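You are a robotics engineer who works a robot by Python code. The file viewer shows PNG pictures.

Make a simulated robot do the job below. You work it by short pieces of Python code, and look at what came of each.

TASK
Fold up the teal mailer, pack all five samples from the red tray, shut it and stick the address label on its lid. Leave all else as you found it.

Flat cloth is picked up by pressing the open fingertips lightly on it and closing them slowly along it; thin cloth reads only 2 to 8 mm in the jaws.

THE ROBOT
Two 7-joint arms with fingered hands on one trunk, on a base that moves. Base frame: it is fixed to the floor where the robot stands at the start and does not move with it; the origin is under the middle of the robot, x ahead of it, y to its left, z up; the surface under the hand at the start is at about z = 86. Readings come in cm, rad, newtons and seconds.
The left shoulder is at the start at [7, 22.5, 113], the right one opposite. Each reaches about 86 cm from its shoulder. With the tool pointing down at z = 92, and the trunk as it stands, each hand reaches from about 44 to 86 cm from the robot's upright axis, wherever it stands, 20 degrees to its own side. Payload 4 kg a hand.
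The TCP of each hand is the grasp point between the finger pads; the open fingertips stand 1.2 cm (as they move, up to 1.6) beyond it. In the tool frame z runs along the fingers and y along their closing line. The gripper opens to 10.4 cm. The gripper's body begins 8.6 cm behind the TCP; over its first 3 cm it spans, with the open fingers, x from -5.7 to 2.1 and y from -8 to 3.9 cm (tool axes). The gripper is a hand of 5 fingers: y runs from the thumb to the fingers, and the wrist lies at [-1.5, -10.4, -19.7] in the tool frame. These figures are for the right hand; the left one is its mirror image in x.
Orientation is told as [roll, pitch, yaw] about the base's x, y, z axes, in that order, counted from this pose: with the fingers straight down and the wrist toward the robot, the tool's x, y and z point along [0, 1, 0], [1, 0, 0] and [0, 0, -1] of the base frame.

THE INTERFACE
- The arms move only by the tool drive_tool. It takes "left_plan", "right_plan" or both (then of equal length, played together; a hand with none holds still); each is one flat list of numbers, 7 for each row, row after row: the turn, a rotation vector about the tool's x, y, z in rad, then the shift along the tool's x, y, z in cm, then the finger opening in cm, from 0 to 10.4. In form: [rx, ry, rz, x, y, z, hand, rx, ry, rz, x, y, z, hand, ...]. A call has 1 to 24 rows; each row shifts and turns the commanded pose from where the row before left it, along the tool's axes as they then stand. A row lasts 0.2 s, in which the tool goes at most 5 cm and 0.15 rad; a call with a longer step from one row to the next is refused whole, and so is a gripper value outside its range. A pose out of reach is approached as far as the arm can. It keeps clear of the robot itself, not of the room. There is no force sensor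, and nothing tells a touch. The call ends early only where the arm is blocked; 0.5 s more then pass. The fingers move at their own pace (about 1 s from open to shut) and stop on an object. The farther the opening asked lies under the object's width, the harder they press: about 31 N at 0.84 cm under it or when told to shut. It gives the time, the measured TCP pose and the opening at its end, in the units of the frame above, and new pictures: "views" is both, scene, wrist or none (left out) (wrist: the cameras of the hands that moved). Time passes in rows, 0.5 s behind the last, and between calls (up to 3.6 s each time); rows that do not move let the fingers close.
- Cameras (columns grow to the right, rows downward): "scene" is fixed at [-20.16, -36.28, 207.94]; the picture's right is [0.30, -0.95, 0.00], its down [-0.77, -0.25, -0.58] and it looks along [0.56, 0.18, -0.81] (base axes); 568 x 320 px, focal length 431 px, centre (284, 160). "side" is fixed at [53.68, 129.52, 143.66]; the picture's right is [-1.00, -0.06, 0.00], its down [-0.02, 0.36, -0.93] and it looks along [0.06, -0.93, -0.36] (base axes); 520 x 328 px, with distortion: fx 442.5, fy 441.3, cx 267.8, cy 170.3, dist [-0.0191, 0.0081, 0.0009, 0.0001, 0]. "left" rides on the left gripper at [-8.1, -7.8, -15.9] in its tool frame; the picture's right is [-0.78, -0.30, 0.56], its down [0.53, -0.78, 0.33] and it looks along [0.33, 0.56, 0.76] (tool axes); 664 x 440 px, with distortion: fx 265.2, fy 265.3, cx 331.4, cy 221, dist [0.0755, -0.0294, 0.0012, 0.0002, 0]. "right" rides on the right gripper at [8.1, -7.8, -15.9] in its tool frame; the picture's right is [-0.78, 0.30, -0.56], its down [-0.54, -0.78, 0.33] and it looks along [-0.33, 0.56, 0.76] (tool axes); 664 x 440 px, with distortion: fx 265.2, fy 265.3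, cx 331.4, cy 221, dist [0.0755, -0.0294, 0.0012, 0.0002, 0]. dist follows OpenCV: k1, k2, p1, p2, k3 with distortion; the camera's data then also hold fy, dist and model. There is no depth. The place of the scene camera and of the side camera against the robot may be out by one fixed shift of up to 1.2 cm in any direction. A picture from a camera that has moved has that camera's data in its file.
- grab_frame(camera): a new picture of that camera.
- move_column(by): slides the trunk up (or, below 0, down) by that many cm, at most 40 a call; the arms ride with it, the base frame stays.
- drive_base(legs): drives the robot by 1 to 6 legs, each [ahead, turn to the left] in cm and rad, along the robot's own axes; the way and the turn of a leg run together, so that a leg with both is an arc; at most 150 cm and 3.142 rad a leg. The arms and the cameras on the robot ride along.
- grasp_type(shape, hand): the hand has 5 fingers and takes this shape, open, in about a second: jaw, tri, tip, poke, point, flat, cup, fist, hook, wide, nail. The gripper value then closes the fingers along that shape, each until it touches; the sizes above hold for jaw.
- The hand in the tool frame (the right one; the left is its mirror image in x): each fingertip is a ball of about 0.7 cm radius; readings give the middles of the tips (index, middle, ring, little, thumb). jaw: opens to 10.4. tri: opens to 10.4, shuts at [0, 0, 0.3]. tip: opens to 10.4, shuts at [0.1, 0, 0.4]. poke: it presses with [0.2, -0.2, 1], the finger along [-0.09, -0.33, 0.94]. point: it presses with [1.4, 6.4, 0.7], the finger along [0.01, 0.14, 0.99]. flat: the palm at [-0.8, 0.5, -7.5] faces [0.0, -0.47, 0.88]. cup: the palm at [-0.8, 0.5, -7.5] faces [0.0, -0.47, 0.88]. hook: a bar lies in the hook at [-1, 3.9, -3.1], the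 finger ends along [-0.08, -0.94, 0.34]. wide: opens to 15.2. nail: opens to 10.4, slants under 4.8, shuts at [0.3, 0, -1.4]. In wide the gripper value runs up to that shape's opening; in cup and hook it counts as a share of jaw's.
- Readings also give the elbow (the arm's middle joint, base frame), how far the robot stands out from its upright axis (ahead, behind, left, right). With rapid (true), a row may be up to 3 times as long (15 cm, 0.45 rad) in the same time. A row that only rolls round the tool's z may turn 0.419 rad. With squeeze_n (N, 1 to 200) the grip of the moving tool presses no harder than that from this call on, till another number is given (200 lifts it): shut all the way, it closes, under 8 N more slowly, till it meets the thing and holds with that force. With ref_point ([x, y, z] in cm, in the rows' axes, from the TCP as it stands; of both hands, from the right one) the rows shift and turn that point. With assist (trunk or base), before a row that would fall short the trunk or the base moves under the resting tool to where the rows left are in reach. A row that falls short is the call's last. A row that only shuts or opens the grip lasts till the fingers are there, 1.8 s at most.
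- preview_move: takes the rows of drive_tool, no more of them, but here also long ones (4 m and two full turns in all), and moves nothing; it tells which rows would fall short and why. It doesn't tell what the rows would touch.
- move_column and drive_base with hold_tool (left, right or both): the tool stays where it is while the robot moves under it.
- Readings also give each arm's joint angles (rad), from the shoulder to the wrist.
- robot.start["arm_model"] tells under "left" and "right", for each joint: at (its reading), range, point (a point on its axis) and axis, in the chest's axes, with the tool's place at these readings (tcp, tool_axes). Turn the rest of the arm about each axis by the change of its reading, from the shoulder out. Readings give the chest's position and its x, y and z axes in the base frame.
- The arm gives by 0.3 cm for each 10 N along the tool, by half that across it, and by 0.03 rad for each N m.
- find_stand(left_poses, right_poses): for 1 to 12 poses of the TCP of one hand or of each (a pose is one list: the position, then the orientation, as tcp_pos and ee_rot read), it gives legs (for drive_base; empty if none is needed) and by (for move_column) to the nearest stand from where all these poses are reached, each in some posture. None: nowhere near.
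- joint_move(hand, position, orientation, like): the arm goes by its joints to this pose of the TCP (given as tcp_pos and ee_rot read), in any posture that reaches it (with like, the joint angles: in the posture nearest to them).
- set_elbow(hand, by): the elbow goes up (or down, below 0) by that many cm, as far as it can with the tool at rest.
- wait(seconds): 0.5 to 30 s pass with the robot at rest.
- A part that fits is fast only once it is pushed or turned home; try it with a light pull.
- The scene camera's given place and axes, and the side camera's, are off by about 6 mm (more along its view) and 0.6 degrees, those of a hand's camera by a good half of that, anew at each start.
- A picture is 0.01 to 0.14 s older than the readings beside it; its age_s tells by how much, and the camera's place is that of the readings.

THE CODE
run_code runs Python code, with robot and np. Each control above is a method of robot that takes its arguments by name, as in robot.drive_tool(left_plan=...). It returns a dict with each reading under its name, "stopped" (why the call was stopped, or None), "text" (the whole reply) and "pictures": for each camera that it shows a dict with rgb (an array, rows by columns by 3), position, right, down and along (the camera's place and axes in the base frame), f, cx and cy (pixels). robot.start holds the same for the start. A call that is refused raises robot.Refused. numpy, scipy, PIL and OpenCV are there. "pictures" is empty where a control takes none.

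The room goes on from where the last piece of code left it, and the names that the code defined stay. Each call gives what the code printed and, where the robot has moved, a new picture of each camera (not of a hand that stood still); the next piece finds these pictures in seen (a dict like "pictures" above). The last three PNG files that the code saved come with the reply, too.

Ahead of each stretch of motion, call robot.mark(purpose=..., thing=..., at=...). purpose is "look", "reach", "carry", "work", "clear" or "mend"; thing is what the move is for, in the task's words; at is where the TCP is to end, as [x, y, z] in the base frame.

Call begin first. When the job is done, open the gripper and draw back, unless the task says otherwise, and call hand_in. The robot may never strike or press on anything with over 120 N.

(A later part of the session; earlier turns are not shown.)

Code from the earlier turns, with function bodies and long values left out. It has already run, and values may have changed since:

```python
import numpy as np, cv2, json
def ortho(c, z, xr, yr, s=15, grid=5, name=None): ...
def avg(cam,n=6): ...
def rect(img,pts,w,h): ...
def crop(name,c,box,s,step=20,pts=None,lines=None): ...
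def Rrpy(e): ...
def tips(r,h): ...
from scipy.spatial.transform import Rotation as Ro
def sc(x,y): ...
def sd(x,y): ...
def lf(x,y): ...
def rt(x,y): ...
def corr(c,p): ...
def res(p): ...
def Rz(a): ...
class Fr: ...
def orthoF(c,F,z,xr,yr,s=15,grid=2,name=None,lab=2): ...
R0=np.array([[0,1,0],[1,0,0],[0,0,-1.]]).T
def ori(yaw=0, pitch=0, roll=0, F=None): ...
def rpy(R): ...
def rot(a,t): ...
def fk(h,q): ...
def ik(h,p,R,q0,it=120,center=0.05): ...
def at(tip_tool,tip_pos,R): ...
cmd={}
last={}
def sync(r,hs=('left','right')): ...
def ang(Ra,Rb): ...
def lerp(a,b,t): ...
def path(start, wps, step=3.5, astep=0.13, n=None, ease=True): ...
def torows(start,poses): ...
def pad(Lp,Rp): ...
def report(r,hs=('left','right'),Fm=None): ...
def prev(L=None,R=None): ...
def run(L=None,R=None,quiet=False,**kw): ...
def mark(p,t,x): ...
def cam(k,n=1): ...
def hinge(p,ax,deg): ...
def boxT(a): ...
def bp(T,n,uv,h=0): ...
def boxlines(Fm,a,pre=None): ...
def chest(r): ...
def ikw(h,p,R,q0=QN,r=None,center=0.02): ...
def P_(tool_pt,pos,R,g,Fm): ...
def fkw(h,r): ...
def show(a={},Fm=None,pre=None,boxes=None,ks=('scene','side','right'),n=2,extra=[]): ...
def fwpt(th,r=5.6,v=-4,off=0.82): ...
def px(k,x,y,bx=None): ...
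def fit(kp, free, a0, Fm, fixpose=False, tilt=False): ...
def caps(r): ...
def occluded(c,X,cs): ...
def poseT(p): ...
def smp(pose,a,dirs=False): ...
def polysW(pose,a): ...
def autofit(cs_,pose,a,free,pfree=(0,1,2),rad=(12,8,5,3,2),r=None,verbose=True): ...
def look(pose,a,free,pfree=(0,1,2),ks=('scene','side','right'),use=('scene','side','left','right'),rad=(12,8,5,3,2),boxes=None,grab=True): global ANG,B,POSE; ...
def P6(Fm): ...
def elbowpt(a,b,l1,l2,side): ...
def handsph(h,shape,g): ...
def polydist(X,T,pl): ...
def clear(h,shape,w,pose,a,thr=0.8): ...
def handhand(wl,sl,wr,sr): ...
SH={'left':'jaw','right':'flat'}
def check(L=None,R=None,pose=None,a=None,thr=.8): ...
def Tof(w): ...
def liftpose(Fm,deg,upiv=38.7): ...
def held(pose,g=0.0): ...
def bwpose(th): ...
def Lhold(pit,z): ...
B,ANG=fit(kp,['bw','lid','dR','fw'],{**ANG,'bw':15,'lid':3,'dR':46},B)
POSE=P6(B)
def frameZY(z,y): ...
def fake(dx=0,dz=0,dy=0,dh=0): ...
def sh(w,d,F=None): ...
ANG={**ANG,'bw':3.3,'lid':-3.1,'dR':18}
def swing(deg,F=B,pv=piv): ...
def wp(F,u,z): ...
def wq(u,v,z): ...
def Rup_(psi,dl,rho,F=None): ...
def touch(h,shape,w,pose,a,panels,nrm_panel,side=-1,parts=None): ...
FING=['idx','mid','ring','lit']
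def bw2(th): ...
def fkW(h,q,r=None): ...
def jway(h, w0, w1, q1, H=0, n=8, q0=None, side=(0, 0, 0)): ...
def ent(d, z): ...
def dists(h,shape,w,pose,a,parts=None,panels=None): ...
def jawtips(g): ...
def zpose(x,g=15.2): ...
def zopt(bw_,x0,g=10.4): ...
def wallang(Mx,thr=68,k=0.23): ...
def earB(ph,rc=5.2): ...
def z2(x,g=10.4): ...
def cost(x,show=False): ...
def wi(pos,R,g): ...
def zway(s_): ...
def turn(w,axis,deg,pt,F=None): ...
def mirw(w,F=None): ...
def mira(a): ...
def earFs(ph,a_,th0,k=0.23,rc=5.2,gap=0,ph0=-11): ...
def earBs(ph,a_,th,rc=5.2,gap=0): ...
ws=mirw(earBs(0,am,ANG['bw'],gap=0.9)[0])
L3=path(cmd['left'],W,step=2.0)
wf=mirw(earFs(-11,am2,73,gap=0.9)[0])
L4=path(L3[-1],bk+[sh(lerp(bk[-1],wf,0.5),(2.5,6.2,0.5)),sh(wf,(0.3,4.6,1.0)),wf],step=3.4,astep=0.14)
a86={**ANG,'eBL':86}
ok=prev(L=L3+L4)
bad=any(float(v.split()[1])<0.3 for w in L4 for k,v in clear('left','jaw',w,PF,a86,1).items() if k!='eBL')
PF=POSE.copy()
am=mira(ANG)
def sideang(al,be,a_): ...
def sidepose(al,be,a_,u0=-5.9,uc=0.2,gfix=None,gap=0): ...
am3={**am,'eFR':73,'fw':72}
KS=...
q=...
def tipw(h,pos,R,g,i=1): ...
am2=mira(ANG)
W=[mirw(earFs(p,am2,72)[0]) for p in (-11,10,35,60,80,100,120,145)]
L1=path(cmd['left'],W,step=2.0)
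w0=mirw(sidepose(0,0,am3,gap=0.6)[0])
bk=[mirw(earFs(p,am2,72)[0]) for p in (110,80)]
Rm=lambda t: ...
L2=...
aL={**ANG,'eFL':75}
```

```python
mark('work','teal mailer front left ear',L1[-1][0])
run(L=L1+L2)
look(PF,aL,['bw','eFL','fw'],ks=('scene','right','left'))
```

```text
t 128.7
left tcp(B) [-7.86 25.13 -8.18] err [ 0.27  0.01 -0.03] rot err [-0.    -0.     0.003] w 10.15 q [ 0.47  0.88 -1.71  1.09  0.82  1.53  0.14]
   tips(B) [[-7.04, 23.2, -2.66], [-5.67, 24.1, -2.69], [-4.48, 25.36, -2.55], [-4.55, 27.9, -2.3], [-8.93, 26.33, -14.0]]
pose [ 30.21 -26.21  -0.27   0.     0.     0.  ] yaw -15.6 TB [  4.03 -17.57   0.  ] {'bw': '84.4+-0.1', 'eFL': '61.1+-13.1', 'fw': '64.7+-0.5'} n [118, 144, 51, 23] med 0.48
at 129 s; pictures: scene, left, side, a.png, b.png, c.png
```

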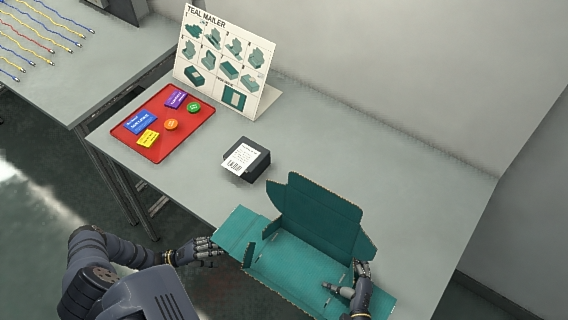

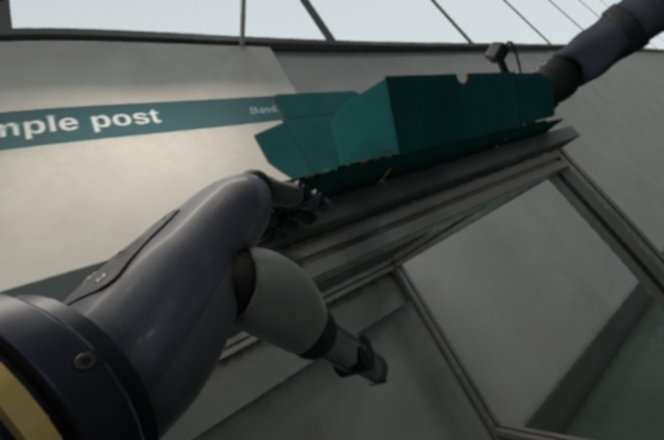

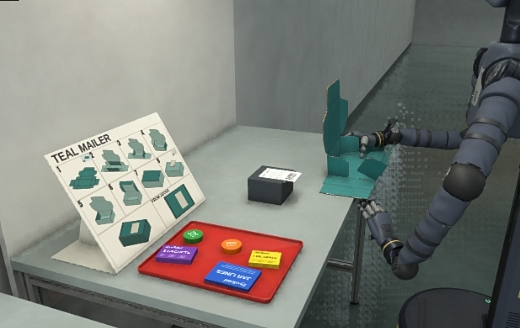

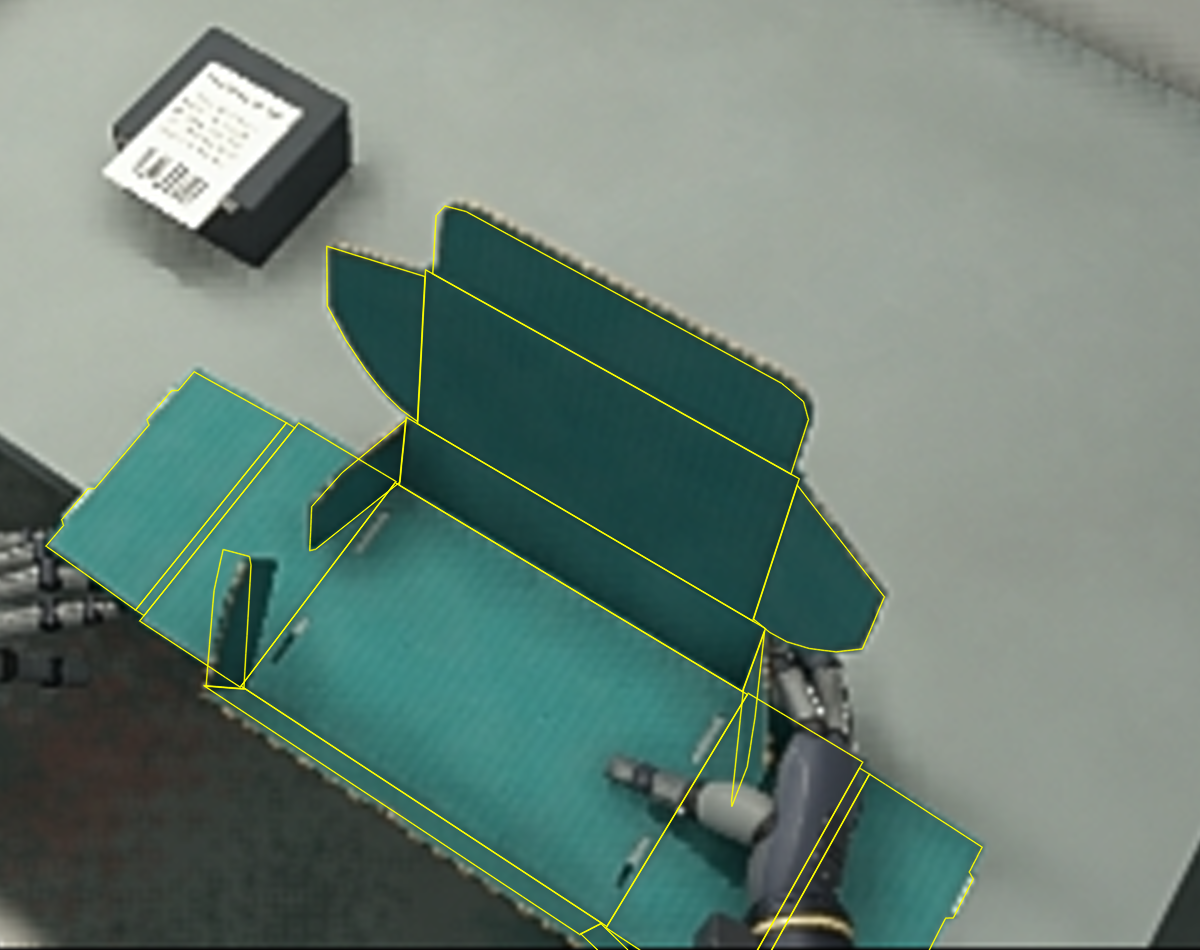

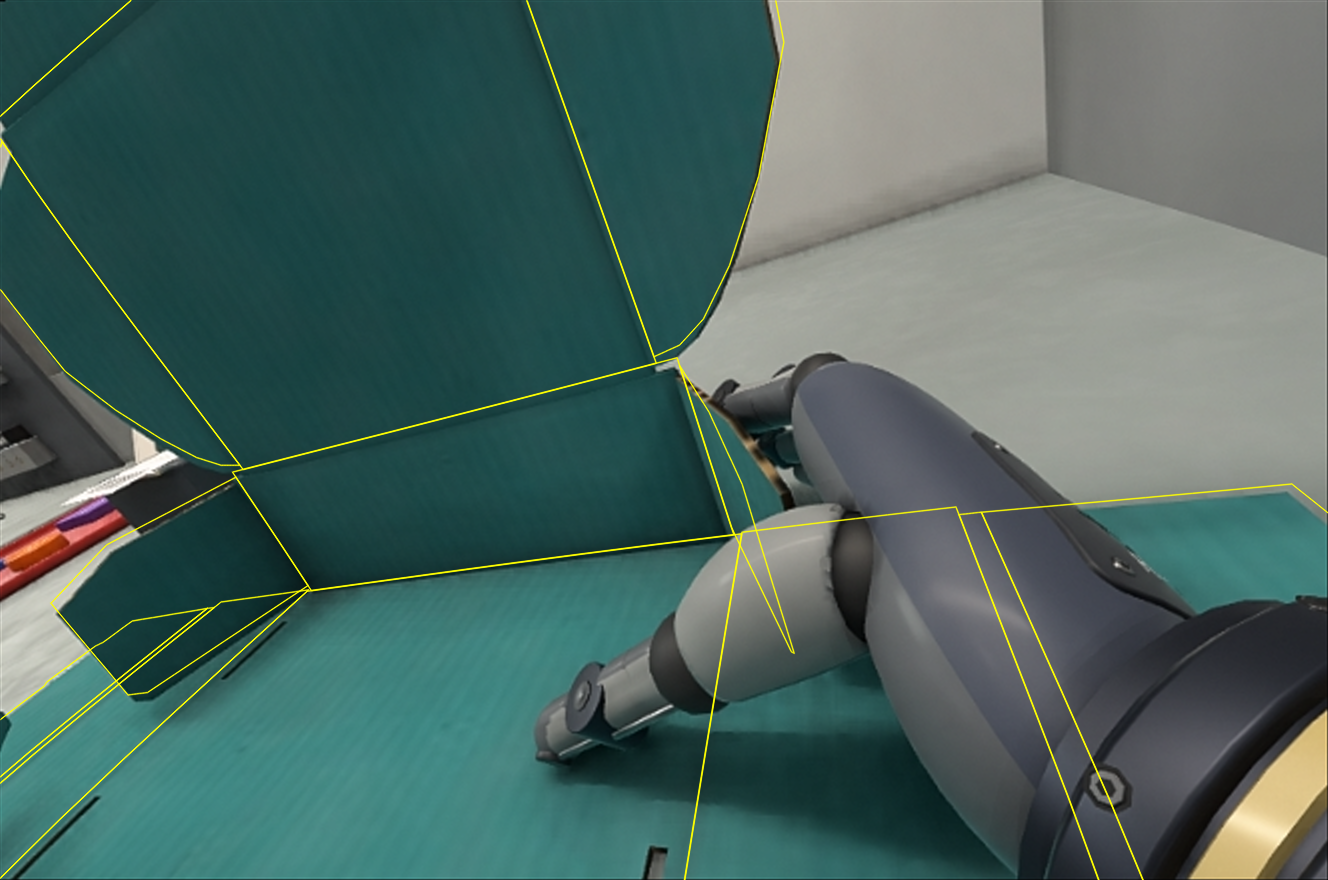

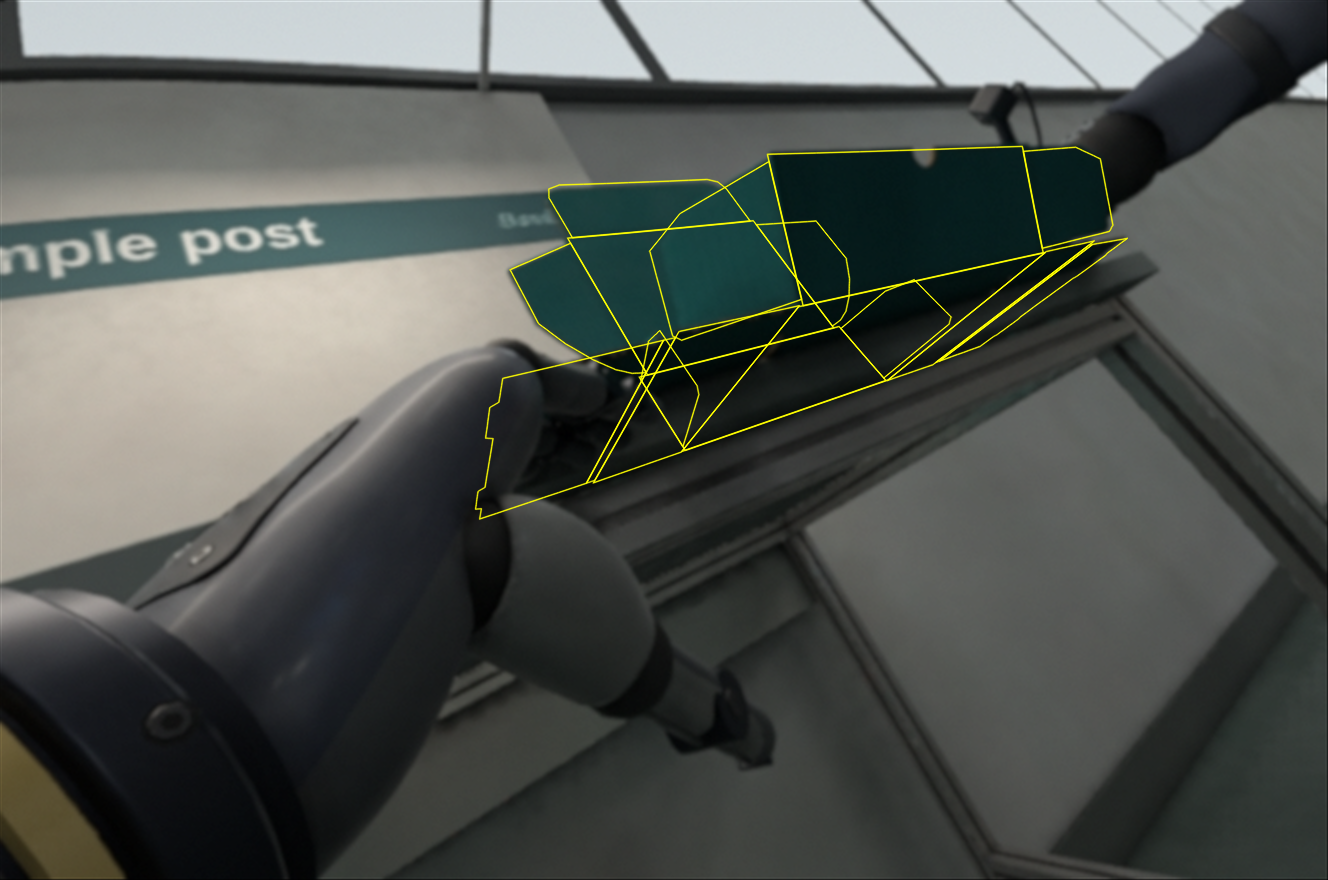

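```python
PF=POSE.copy(); ANG['eFL']=70; am=mira(ANG)
def two(Tm,Ix,lean,i=0):
    # right hand: thumb tip at Tm, finger i's tip at Ix (box frame); lean: degrees from straight down toward +v
    Tm=np.array(Tm,float); Ix=np.array(Ix,float); s_=np.linalg.norm(Ix-Tm); g=min(10.4,s_-1.49)
    for _ in range(3): J=jawtips(g); g=min(10.4,g+s_-np.linalg.norm(J[i]-J[4]))
    J=jawtips(g); fr=lambda y,z: (lambda y: (lambda z: np.stack([np.cross(y,z),y,z],1))((z-y*(y@z))/np.linalg.norm(z-y*(y@z))))(y/np.linalg.norm(y))
    R=fr(Ix-Tm,np.array([0,np.sin(np.radians(lean)),-np.cos(np.radians(lean))]))@fr(J[i]-J[4],np.array([0,0,1.])).T
    return P_(J[i],Ix,B.R@R,g,B)
def roll2(al,be,u,d,Tm,lean,fw,a_,i=0):
    a=sideang(al,be,{**a_,'fw':fw}); T=boxT(a); off=-.85
    for _ in range(4):
        w=two(Tm,bp(T,'iR',(u,-20.85-d),off),lean,i); w2,b=touch('right','jaw',w,PF,a,['iR','bR'],'iR',parts=FING); off-=b[0]
    return w,a,b
def scoop(al,be,yaw,pit,u,d,g,a_,gap=0):
    a=sideang(al,be,a_); T=boxT(a)
    w=P_(jawtips(g)[1],bp(T,'iR',(u,-20.85-d),-.85),ori(yaw,pit,0,B),g,B); w,b=touch('right','jaw',w,PF,a,['iR'],'iR',parts=FING); return w,a,b
K1=[scoop(*k,am) for k in ((0,0,52,-72,-5.9,3.2,10.4),(6,4,52,-72,-5.8,3.3,10.4),(15,7,53,-72,-5.6,3.6,10.2),(25,7,53,-71,-5.2,4,9.8),(35,7,52,-69,-4.6,4.3,9.4),(50,7,46,-63,-3.8,4.6,9.4))]
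K2=[roll2(*k,am) for k in ((70,7,-4.4,5.4,(-11.8,-17.5,3.8),52,64.5),(90,7,-4.0,5.4,(-12.0,-11.2,4.5),32,64.5),(90,25,-2.8,5.4,(-10.3,-10.3,4.6),22,75),(90,45,-1.7,5.4,(-9.45,-9.5,4.6),14,85),(90,65,-1.5,5.4,(-9.4,-8.8,4.5),6,86),(90,82,-1.5,5.4,(-9.4,-8.6,4.4),0,86))]
K3=[roll2(*k,am,i=1) for k in ((90,82,-1.2,4.3,(-10.5,-11.5,4.9),6,79),(90,82,-1.0,4.6,(-9.7,-14.1,5.4),10,79),(90,82,-0.4,4.9,(-5.5,-14.2,6.1),14,79))]
K4=[sidepose(90,b_,{**am,'fw':82}) for b_ in (85,100,118,135,155,170,180)]
q=last['r']['left_joint angles']
for w,a,b in K1+K2+K3+K4[:2]:
    wl=mirw(w); q,e,m,el=ikw('left',wl[0],wl[1],q0=q)
    Tp=B.l(wl[0]+(jawtips(w[2])*[-1,1,1])@wl[1].T).round(1)
    print(a['sR'],a['bR']+a['iR'],'g%.1f'%w[2],b[2:],Tp[[0,4]].tolist(),Ro.from_matrix(B.R.T@wl[1]@R0.T).as_euler('ZYX',degrees=True).round(0),'wr',B.l(wl[0]+wl[1]@[1.5,-10.4,-19.7]).round(0),q.round(1),'%.1f'%e,clear('left','jaw',wl,PF,mira(a),1.0),handhand(wl,'jaw',cmd['right'],'jaw'))
```

```text
0 0.0 g10.4 ('mid', [-8.0, -26.7]) [[-7.3, 23.0, -2.0], [-9.1, 26.4, -13.3]] [-52. -72.  -0.] wr [-20.  43. -11.] [ 0.2  0.9 -1.2  1.1  0.5  1.4  0.3] 0.0 {'iL': 'mid -0.0', 'table': 'lit 0.8'} idx/th 31.2
6 4.0 g10.4 ('mid', [-7.9, -27.0]) [[-7.2, 23.3, -0.1], [-9.0, 26.7, -11.4]] [-52. -72.  -0.] wr [-20.  44.  -9.] [ 0.1  0.9 -1.   1.2  0.4  1.3  0.3] 0.0 {'iL': 'mid -0.0', 'table': 'ring 0.8'} idx/th 31.4
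15 7.0 g10.2 ('mid', [-7.7, -27.4]) [[-7.0, 23.4, 2.5], [-8.7, 26.7, -8.6]] [-53. -72.   0.] wr [-20.  44.  -7.] [ 0.   1.  -0.9  1.3  0.4  1.3  0.4] 0.0 {'iL': 'mid -0.0'} idx/th 31.6
25 7.0 g9.8 ('idx', [-6.6, -24.0]) [[-6.6, 23.2, 4.6], [-8.4, 26.5, -6.0]] [-53. -71.   0.] wr [-19.  44.  -4.] [ 0.   1.  -0.9  1.4  0.4  1.2  0.4] 0.0 {'iL': 'idx 0.0'} idx/th 31.6
35 7.0 g9.4 ('idx', [-6.0, -24.4]) [[-6.0, 22.5, 6.7], [-7.9, 26.0, -3.5]] [-52. -69.   0.] wr [-19.  43.  -1.] [-0.   1.1 -0.8  1.6  0.4  1.1  0.4] 0.0 {'iL': 'idx -0.0'} idx/th 31.3
50 7.0 g9.4 ('idx', [-5.0, -24.8]) [[-5.0, 20.7, 9.4], [-8.1, 24.8, -0.3]] [-46. -63.  -0.] wr [-21.  40.   4.] [-0.1  1.2 -0.8  1.8  0.7  0.8  0.1] 0.0 {'iL': 'idx -0.0'} idx/th 30.2
70 7.0 g10.3 ('idx', [-4.4, -26.2]) [[-4.4, 17.4, 13.0], [-11.8, 17.5, 3.8]] [  2. -49. -65.] wr [-21.  36.   5.] [ 0.   1.2 -0.9  1.9  0.8  0.8  0.7] 0.0 {'iL': 'idx -0.0'} th/th 27.7
90 7.0 g10.4 ('idx', [-4.0, -26.2]) [[-4.0, 12.7, 13.8], [-11.7, 11.3, 4.9]] [ 14. -47. -50.] wr [-27.  24.  10.] [-0.3  0.9 -0.7  2.3  1.6  0.6 -0.6] 0.0 {'fw': 'th 0.3', 'eFL': 'th 0.6', 'iL': 'idx -0.0'} th/th 22.5
90 25.0 g10.2 ('idx', [-2.8, -26.2]) [[-2.8, 11.0, 13.6], [-10.3, 10.3, 4.6]] [  9. -49. -36.] wr [-27.  21.  11.] [-0.1  0.9 -0.8  2.3  1.9  0.7 -1.1] 0.0 {'fw': 'th 0.0', 'iL': 'idx 0.0'} th/th 20.9
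90 45.0 g9.7 ('idx', [-1.7, -26.2]) [[-1.7, 9.1, 12.7], [-9.5, 9.5, 4.6]] [  2. -46. -23.] wr [-26.  18.  14.] [ 0.1  0.8 -1.   2.3  2.2  0.9 -1.4] 0.0 {'fw': 'th 0.0', 'iL': 'idx 0.0'} th/th 19.9
90 65.0 g9.0 ('idx', [-1.5, -26.2]) [[-1.5, 7.7, 11.3], [-9.4, 8.8, 4.5]] [ -3. -40. -11.] wr [-26.  15.  16.] [ 0.2  0.7 -1.1  2.4  2.4  1.1 -1.8] 0.0 {'fw': 'th 0.1', 'iL': 'idx 0.0'} idx/th 19.2
90 82.0 g8.2 ('idx', [-1.5, -26.2]) [[-1.5, 7.0, 9.8], [-9.4, 8.6, 4.4]] [ -7. -34.  -2.] wr [-25.  13.  18.] [ 0.2  0.6 -1.1  2.4  2.5  1.3 -2. ] 0.0 {'fw': 'th 0.1', 'iL': 'idx -0.0'} idx/th 17.7
90 82.0 g9.5 ('idx', [-2.0, -26.6]) [[-2.0, 6.6, 9.8], [-10.5, 11.5, 4.9]] [-27. -27.  -3.] wr [-21.  20.  20.] [ 1.1  1.  -1.9  2.4  2.9  1.  -1.5] 0.6 {'fw': 'th 0.5', 'eFL': 'th 0.7', 'iL': 'idx -0.0'} idx/th 17.4
90 82.0 g10.0 ('mid', [-1.0, -25.4]) [[-2.2, 6.6, 9.8], [-9.7, 14.1, 5.4]] [-42. -23.  -6.] wr [-16.  25.  22.] [ 1.7  1.  -2.4  2.3  2.8  0.5 -1.2] 0.0 {'fw': 'th 1.0', 'eFL': 'th 1.0', 'iL': 'mid 0.0'} idx/th 17.5
90 82.0 g7.6 ('mid', [-0.4, -25.7]) [[-1.9, 6.7, 9.9], [-5.5, 14.2, 6.1]] [-60. -25.  -6.] wr [-9. 28. 22.] [ 1.2  1.1 -1.7  2.1  1.6 -0.2 -0.4] 0.0 {'sL': 'th 0.7', 'iL': 'mid 0.0'} idx/th 17.5
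90 85.0 g5.5 ('mid', [0.2, -26.1]) [[-1.5, 7.1, 9.5], [-0.9, 13.6, 6.8]] [-90. -23.   0.] wr [ 1. 28. 22.] [ 0.8  0.8 -0.9  1.7  2.  -1.  -1.1] 0.0 {'eFL': 'th 0.5', 'sL': 'th 0.1', 'bL': 'th 0.4', 'iL': 'mid -0.0'} mid/th 17.5
90 100.0 g5.4 ('mid', [0.2, -25.9]) [[-1.5, 7.0, 8.1], [-0.9, 13.6, 6.0]] [-90. -19.   0.] wr [ 1. 27. 23.] [ 0.7  0.8 -0.9  1.7  1.8 -1.1 -1. ] 0.0 {'eFL': 'th 0.4', 'sL': 'th 0.1', 'bL': 'th 0.8', 'iL': 'mid 0.0'} mid/th 16.7
at 129 s; pictures: none, as the robot has not moved
```

```python
K2[0]=roll2(70,7,-5.2,5.3,(-12.6,-17.5,3.8),52,62,am); K2[1]=roll2(90,7,-5.0,5.2,(-12.7,-11.3,4.8),34,62,am)
K1[5]=scoop(50,7,46,-63,-4.2,4.6,9.4,am)
L1=path(cmd['left'],[mirw(k[0]) for k in K1+K2[:2]],step=2.4,astep=0.12)
L2=path(L1[-1],[mirw(k[0]) for k in K2[2:]],step=1.6,astep=0.1)
L3=path(L2[-1],[mirw(k[0]) for k in K3+K4[:1]],step=2.2,astep=0.14)
print(len(L1),len(L2),len(L3))
prev(L=L1+L2+L3)
if prev(L=L1):
    mark('work','teal mailer left side wall',L1[-1][0])
    run(L=L1)
    look(PF,mira(K2[1][1]),['sL','iL','fw'],ks=('scene','right','left'))
```

```text
16 9 12
PREVIEW(37 rows): every row is in reach
left fingertips at the last pose, as now bent (base frame): [[30.2, -21.2, 96.5], [31.8, -21.7, 96.4], [33.4, -22.1, 96.7], [35.2, -21.4, 98.4], [33.6, -10.7, 91.9]]
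PREVIEW(16 rows): every row is in reach
left fingertips at the last pose, as now bent (base frame): [[28.9, -12.6, 99.7], [29.9, -11.6, 98.7], [30.9, -10.3, 98.0], [30.6, -7.8, 97.8], [21.0, -12.0, 90.8]]
t 132.6
left tcp(B) [-8.86 12.4   9.17] err [ 0.05 -0.07 -0.03] rot err [-0.008 -0.002  0.006] w 9.88 q [ 0.48  1.12 -1.61  2.26  1.7   1.07 -0.48]
   tips(B) [[-4.96, 12.88, 13.8], [-4.29, 13.94, 12.61], [-3.73, 15.43, 11.88], [-4.68, 17.83, 11.65], [-12.57, 11.33, 4.86]]
pose [ 30.13 -26.18  -0.27   0.     0.     0.  ] yaw -15.7 TB [  3.94 -17.57   0.  ] {'sL': '83.7+-0.6', 'iL': '21.4+-1.1', 'fw': '65.0+-0.4'} n [114, 98, 105, 14] med 0.33
at 133 s; pictures: scene, left, side, a.png, b.png, c.png
```

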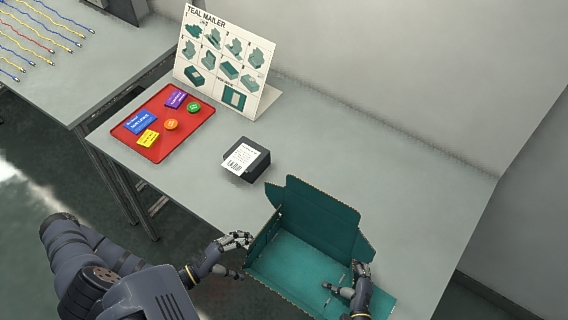

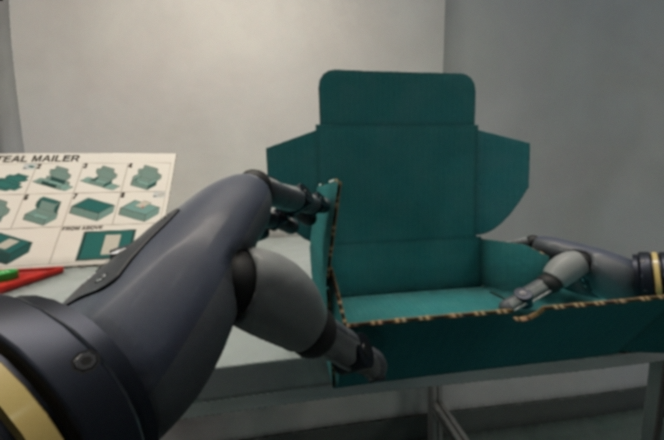

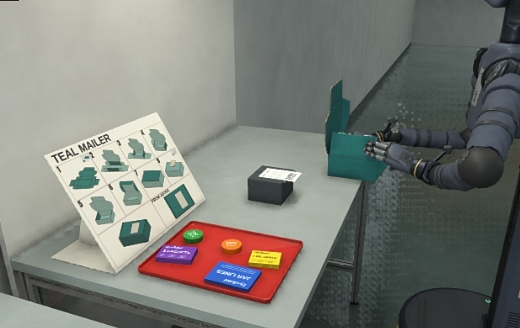

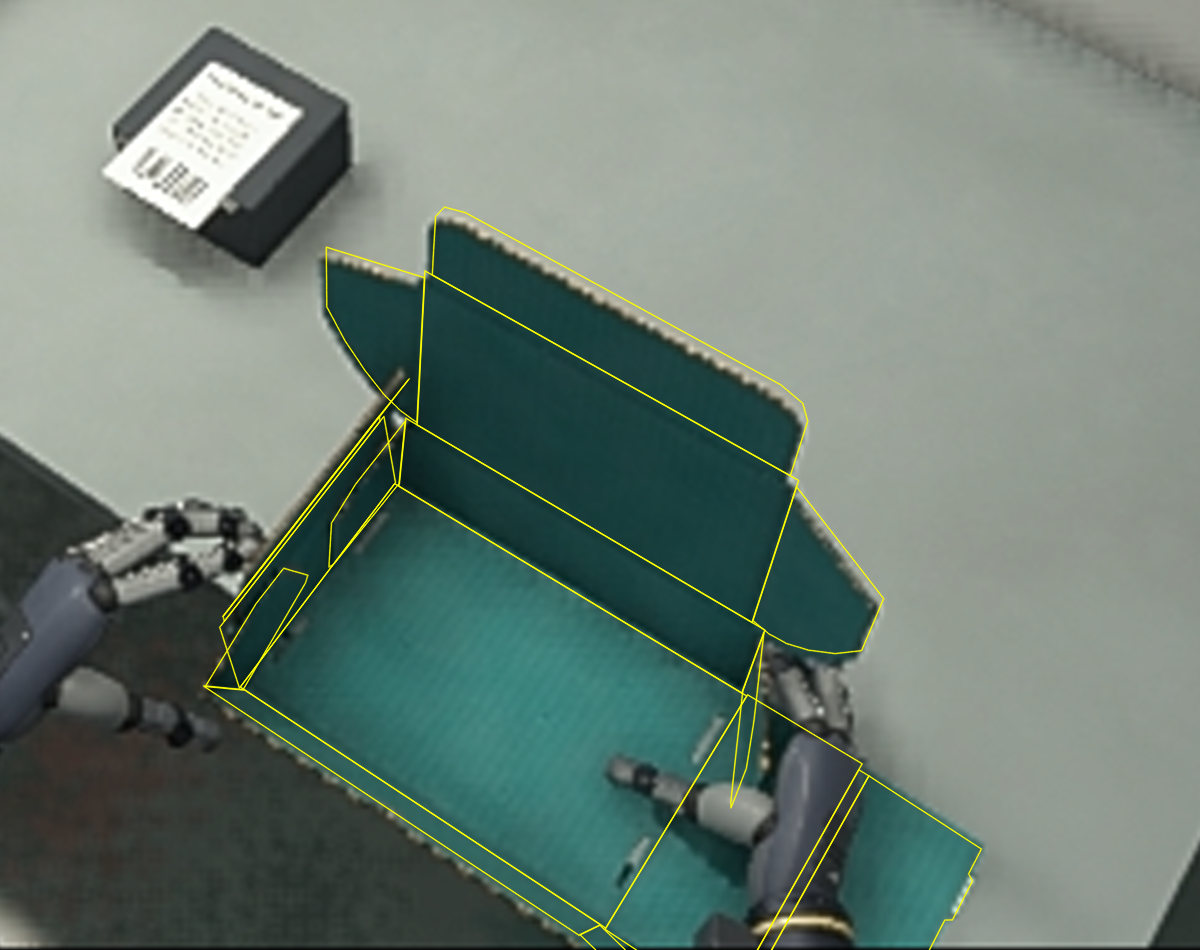

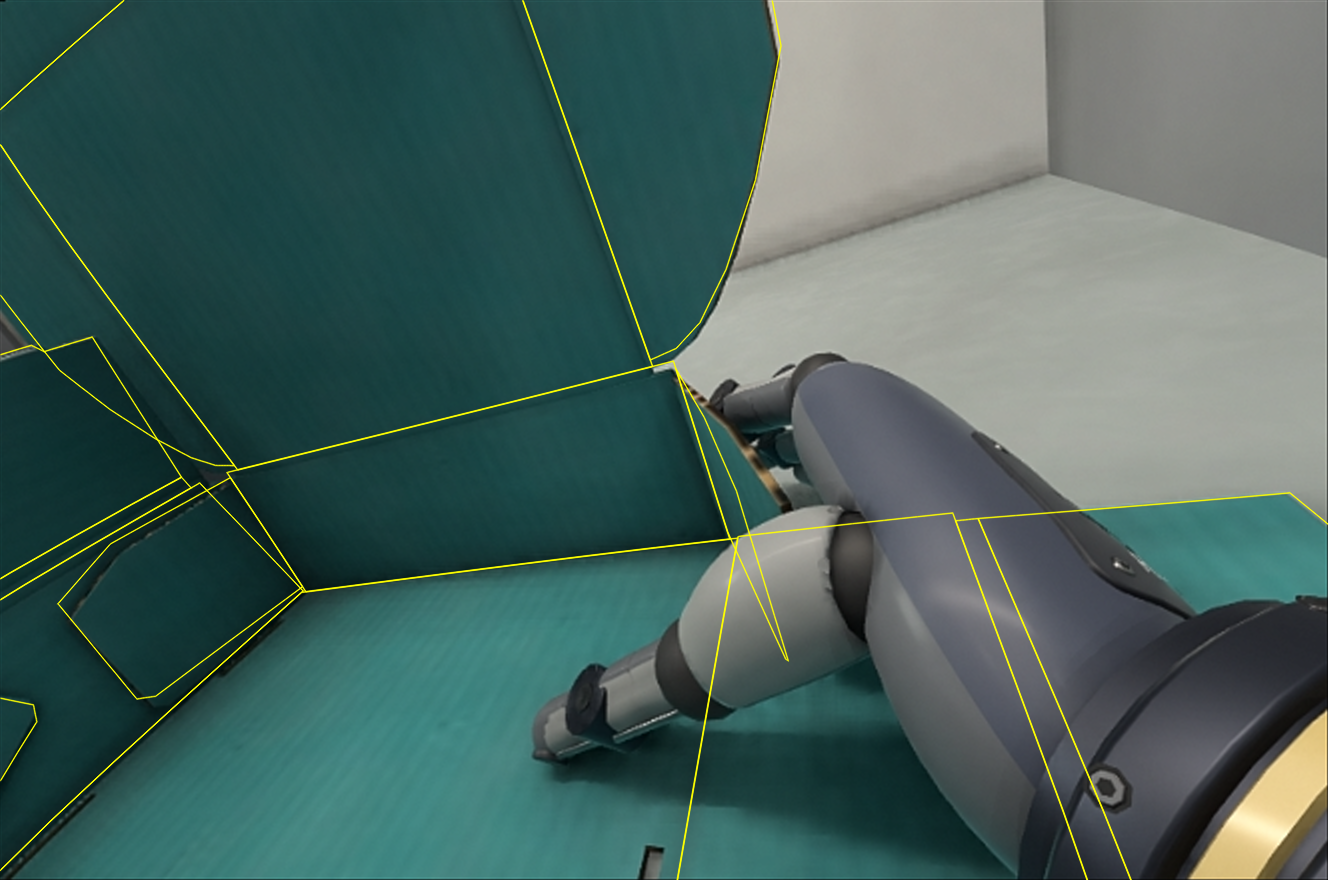

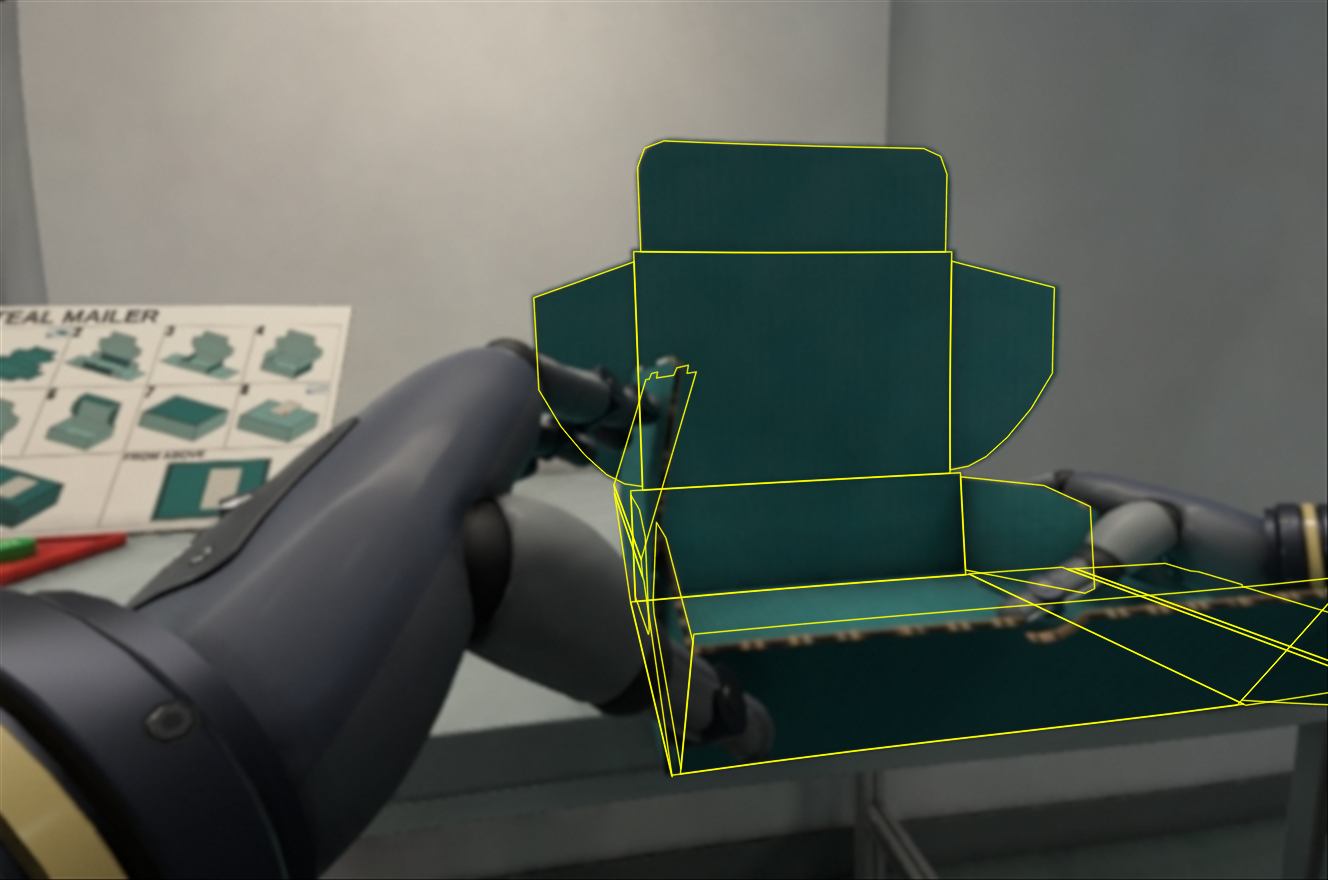

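```python
mark('work','teal mailer left inner wall',L2[-1][0])
run(L=L2)
look(PF,mira(K2[-1][1]),[],pfree=(),ks=('scene','right','left'))
```

```text
t 135.1
left tcp(B) [-5.66  8.12  7.4 ] err [-0.18  0.01  0.05] rot err [-0.003 -0.006  0.003] w 9.49 q [ 0.64  0.74 -1.51  2.39  2.59  1.47 -1.66]
   tips(B) [[-1.54, 7.06, 9.63], [-0.95, 8.69, 10.0], [-1.24, 10.4, 10.02], [-1.8, 12.0, 11.26], [-9.2, 8.54, 4.26]]
at 136 s; pictures: scene, left, side, a.png, b.png, c.png
```

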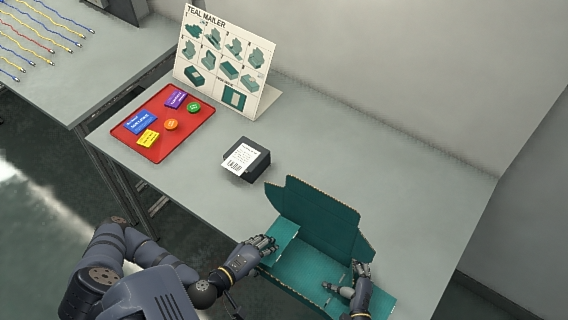

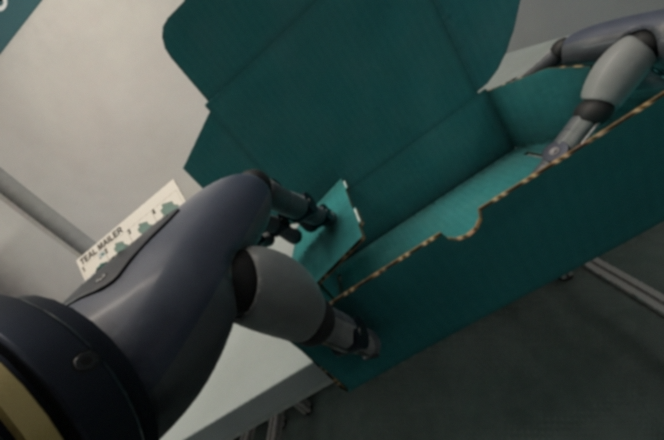

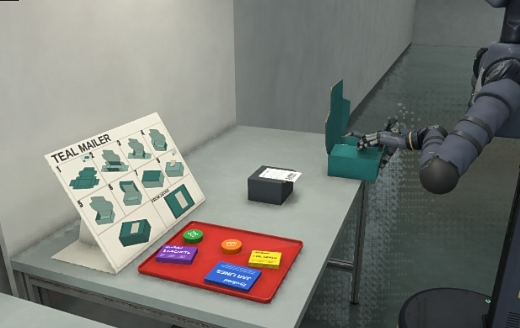

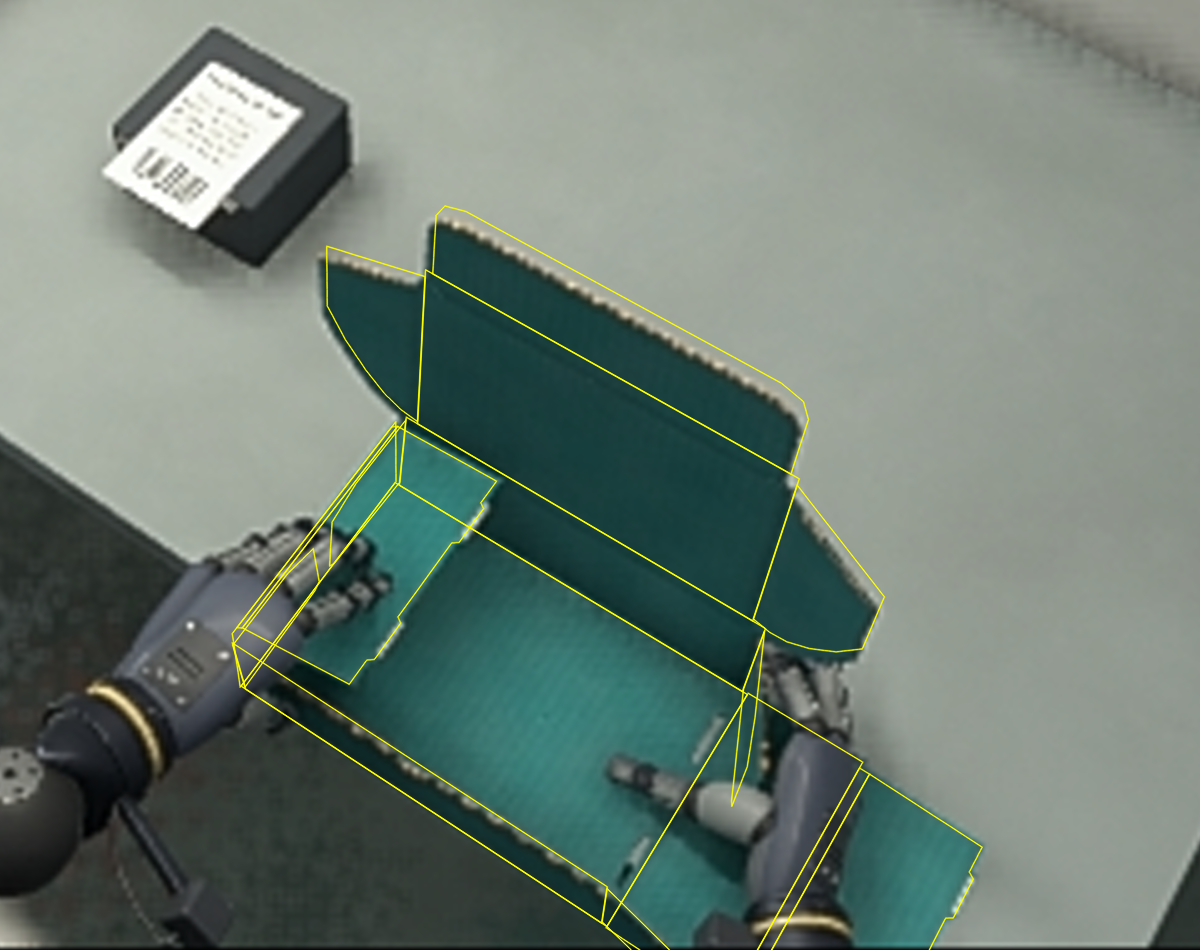

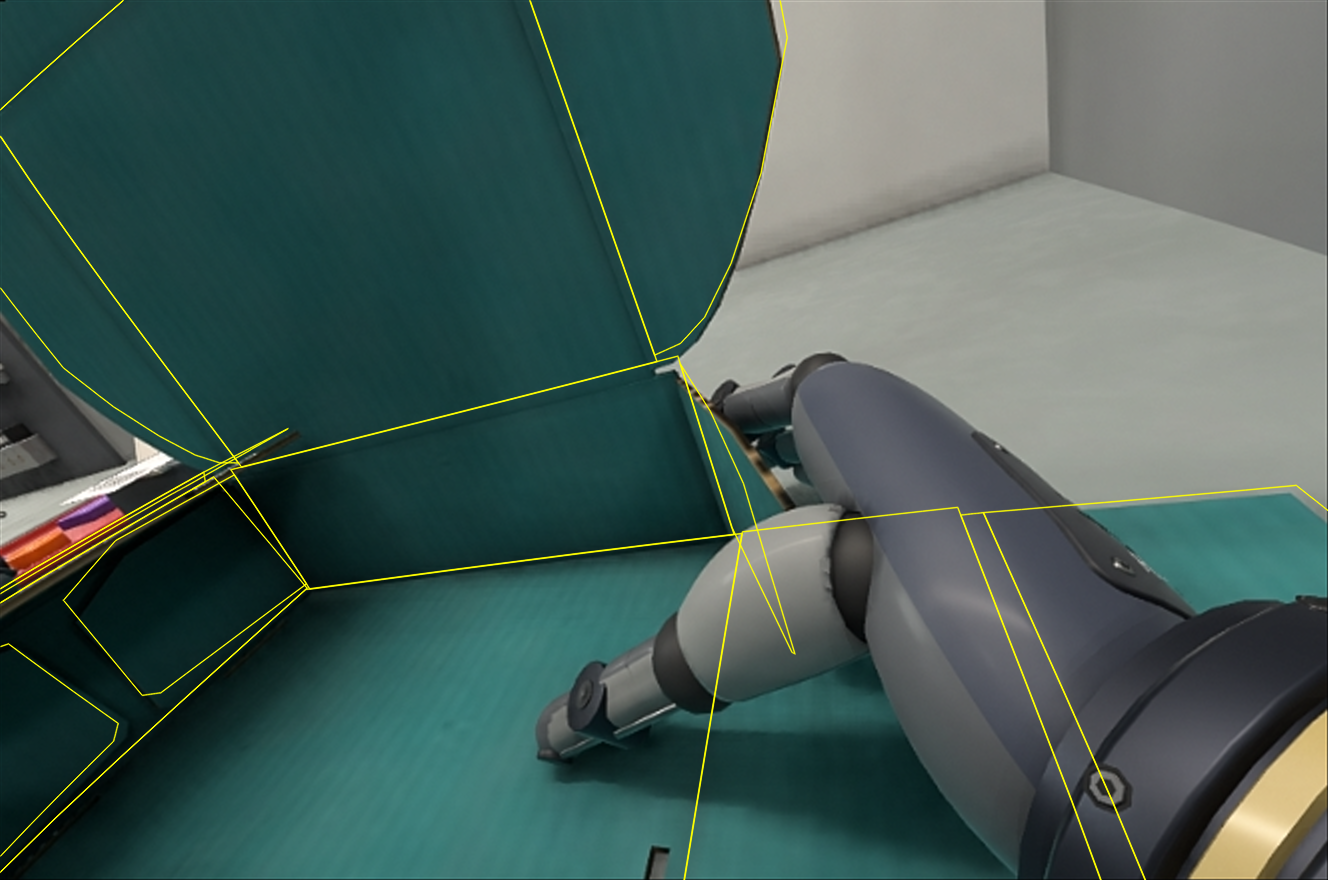

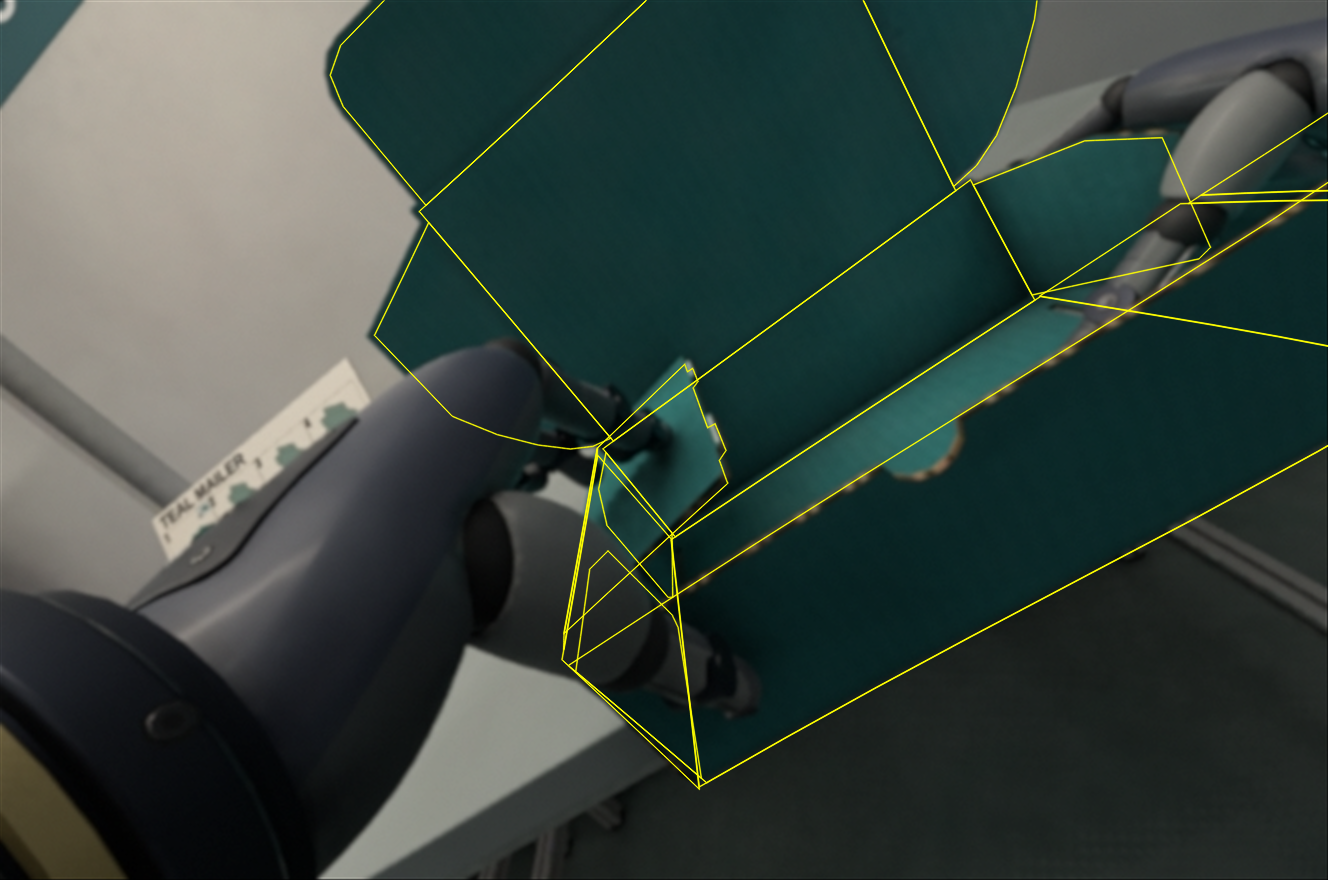

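```python
L3=path(cmd['left'],[mirw(k[0]) for k in K3+K4[:1]],step=2.2,astep=0.13)
L4=path(L3[-1],[mirw(k[0]) for k in K4[1:5]],step=1.4,astep=0.1)
if prev(L=L3+L4):
    mark('work','teal mailer left inner wall',L4[-1][0])
    run(L=L3,quiet=False)
    last['mid']=cam('right')
    run(L=L4)
    look(PF,mira(K4[4][1]),[],pfree=(),ks=('scene','right','left'))
```

```text
PREVIEW(18 rows): every row is in reach
left fingertips at the last pose, as now bent (base frame): [[30.6, -19.4, 89.9], [32.1, -20.4, 90.2], [33.9, -20.5, 90.4], [35.3, -20.8, 92.0], [33.7, -10.6, 89.1]]
t 141.5
left tcp(B) [-0.9  10.5   8.42] err [ 0.    0.08 -0.04] rot err [-0.006 -0.002 -0.   ] w 6.84 q [ 1.34  0.94 -1.71  1.74  2.49 -0.7  -1.42]
   tips(B) [[-1.45, 6.55, 9.62], [0.17, 6.32, 9.76], [1.88, 6.5, 10.07], [3.42, 6.91, 11.39], [-0.87, 13.56, 6.65]]
t 143.0
left tcp(B) [-1.02 11.31  4.11] err [-0.12 -0.09  0.06] rot err [-0.001 -0.006  0.002] w 4.07 q [ 1.53  0.82 -1.98  1.76  2.15 -0.62 -1.06]
   tips(B) [[-1.46, 8.29, 3.99], [0.21, 8.28, 4.06], [1.64, 8.42, 4.36], [3.29, 8.61, 5.61], [-1.08, 13.65, 3.59]]
at 143 s; pictures: scene, left, side, a.png, b.png, c.png
```

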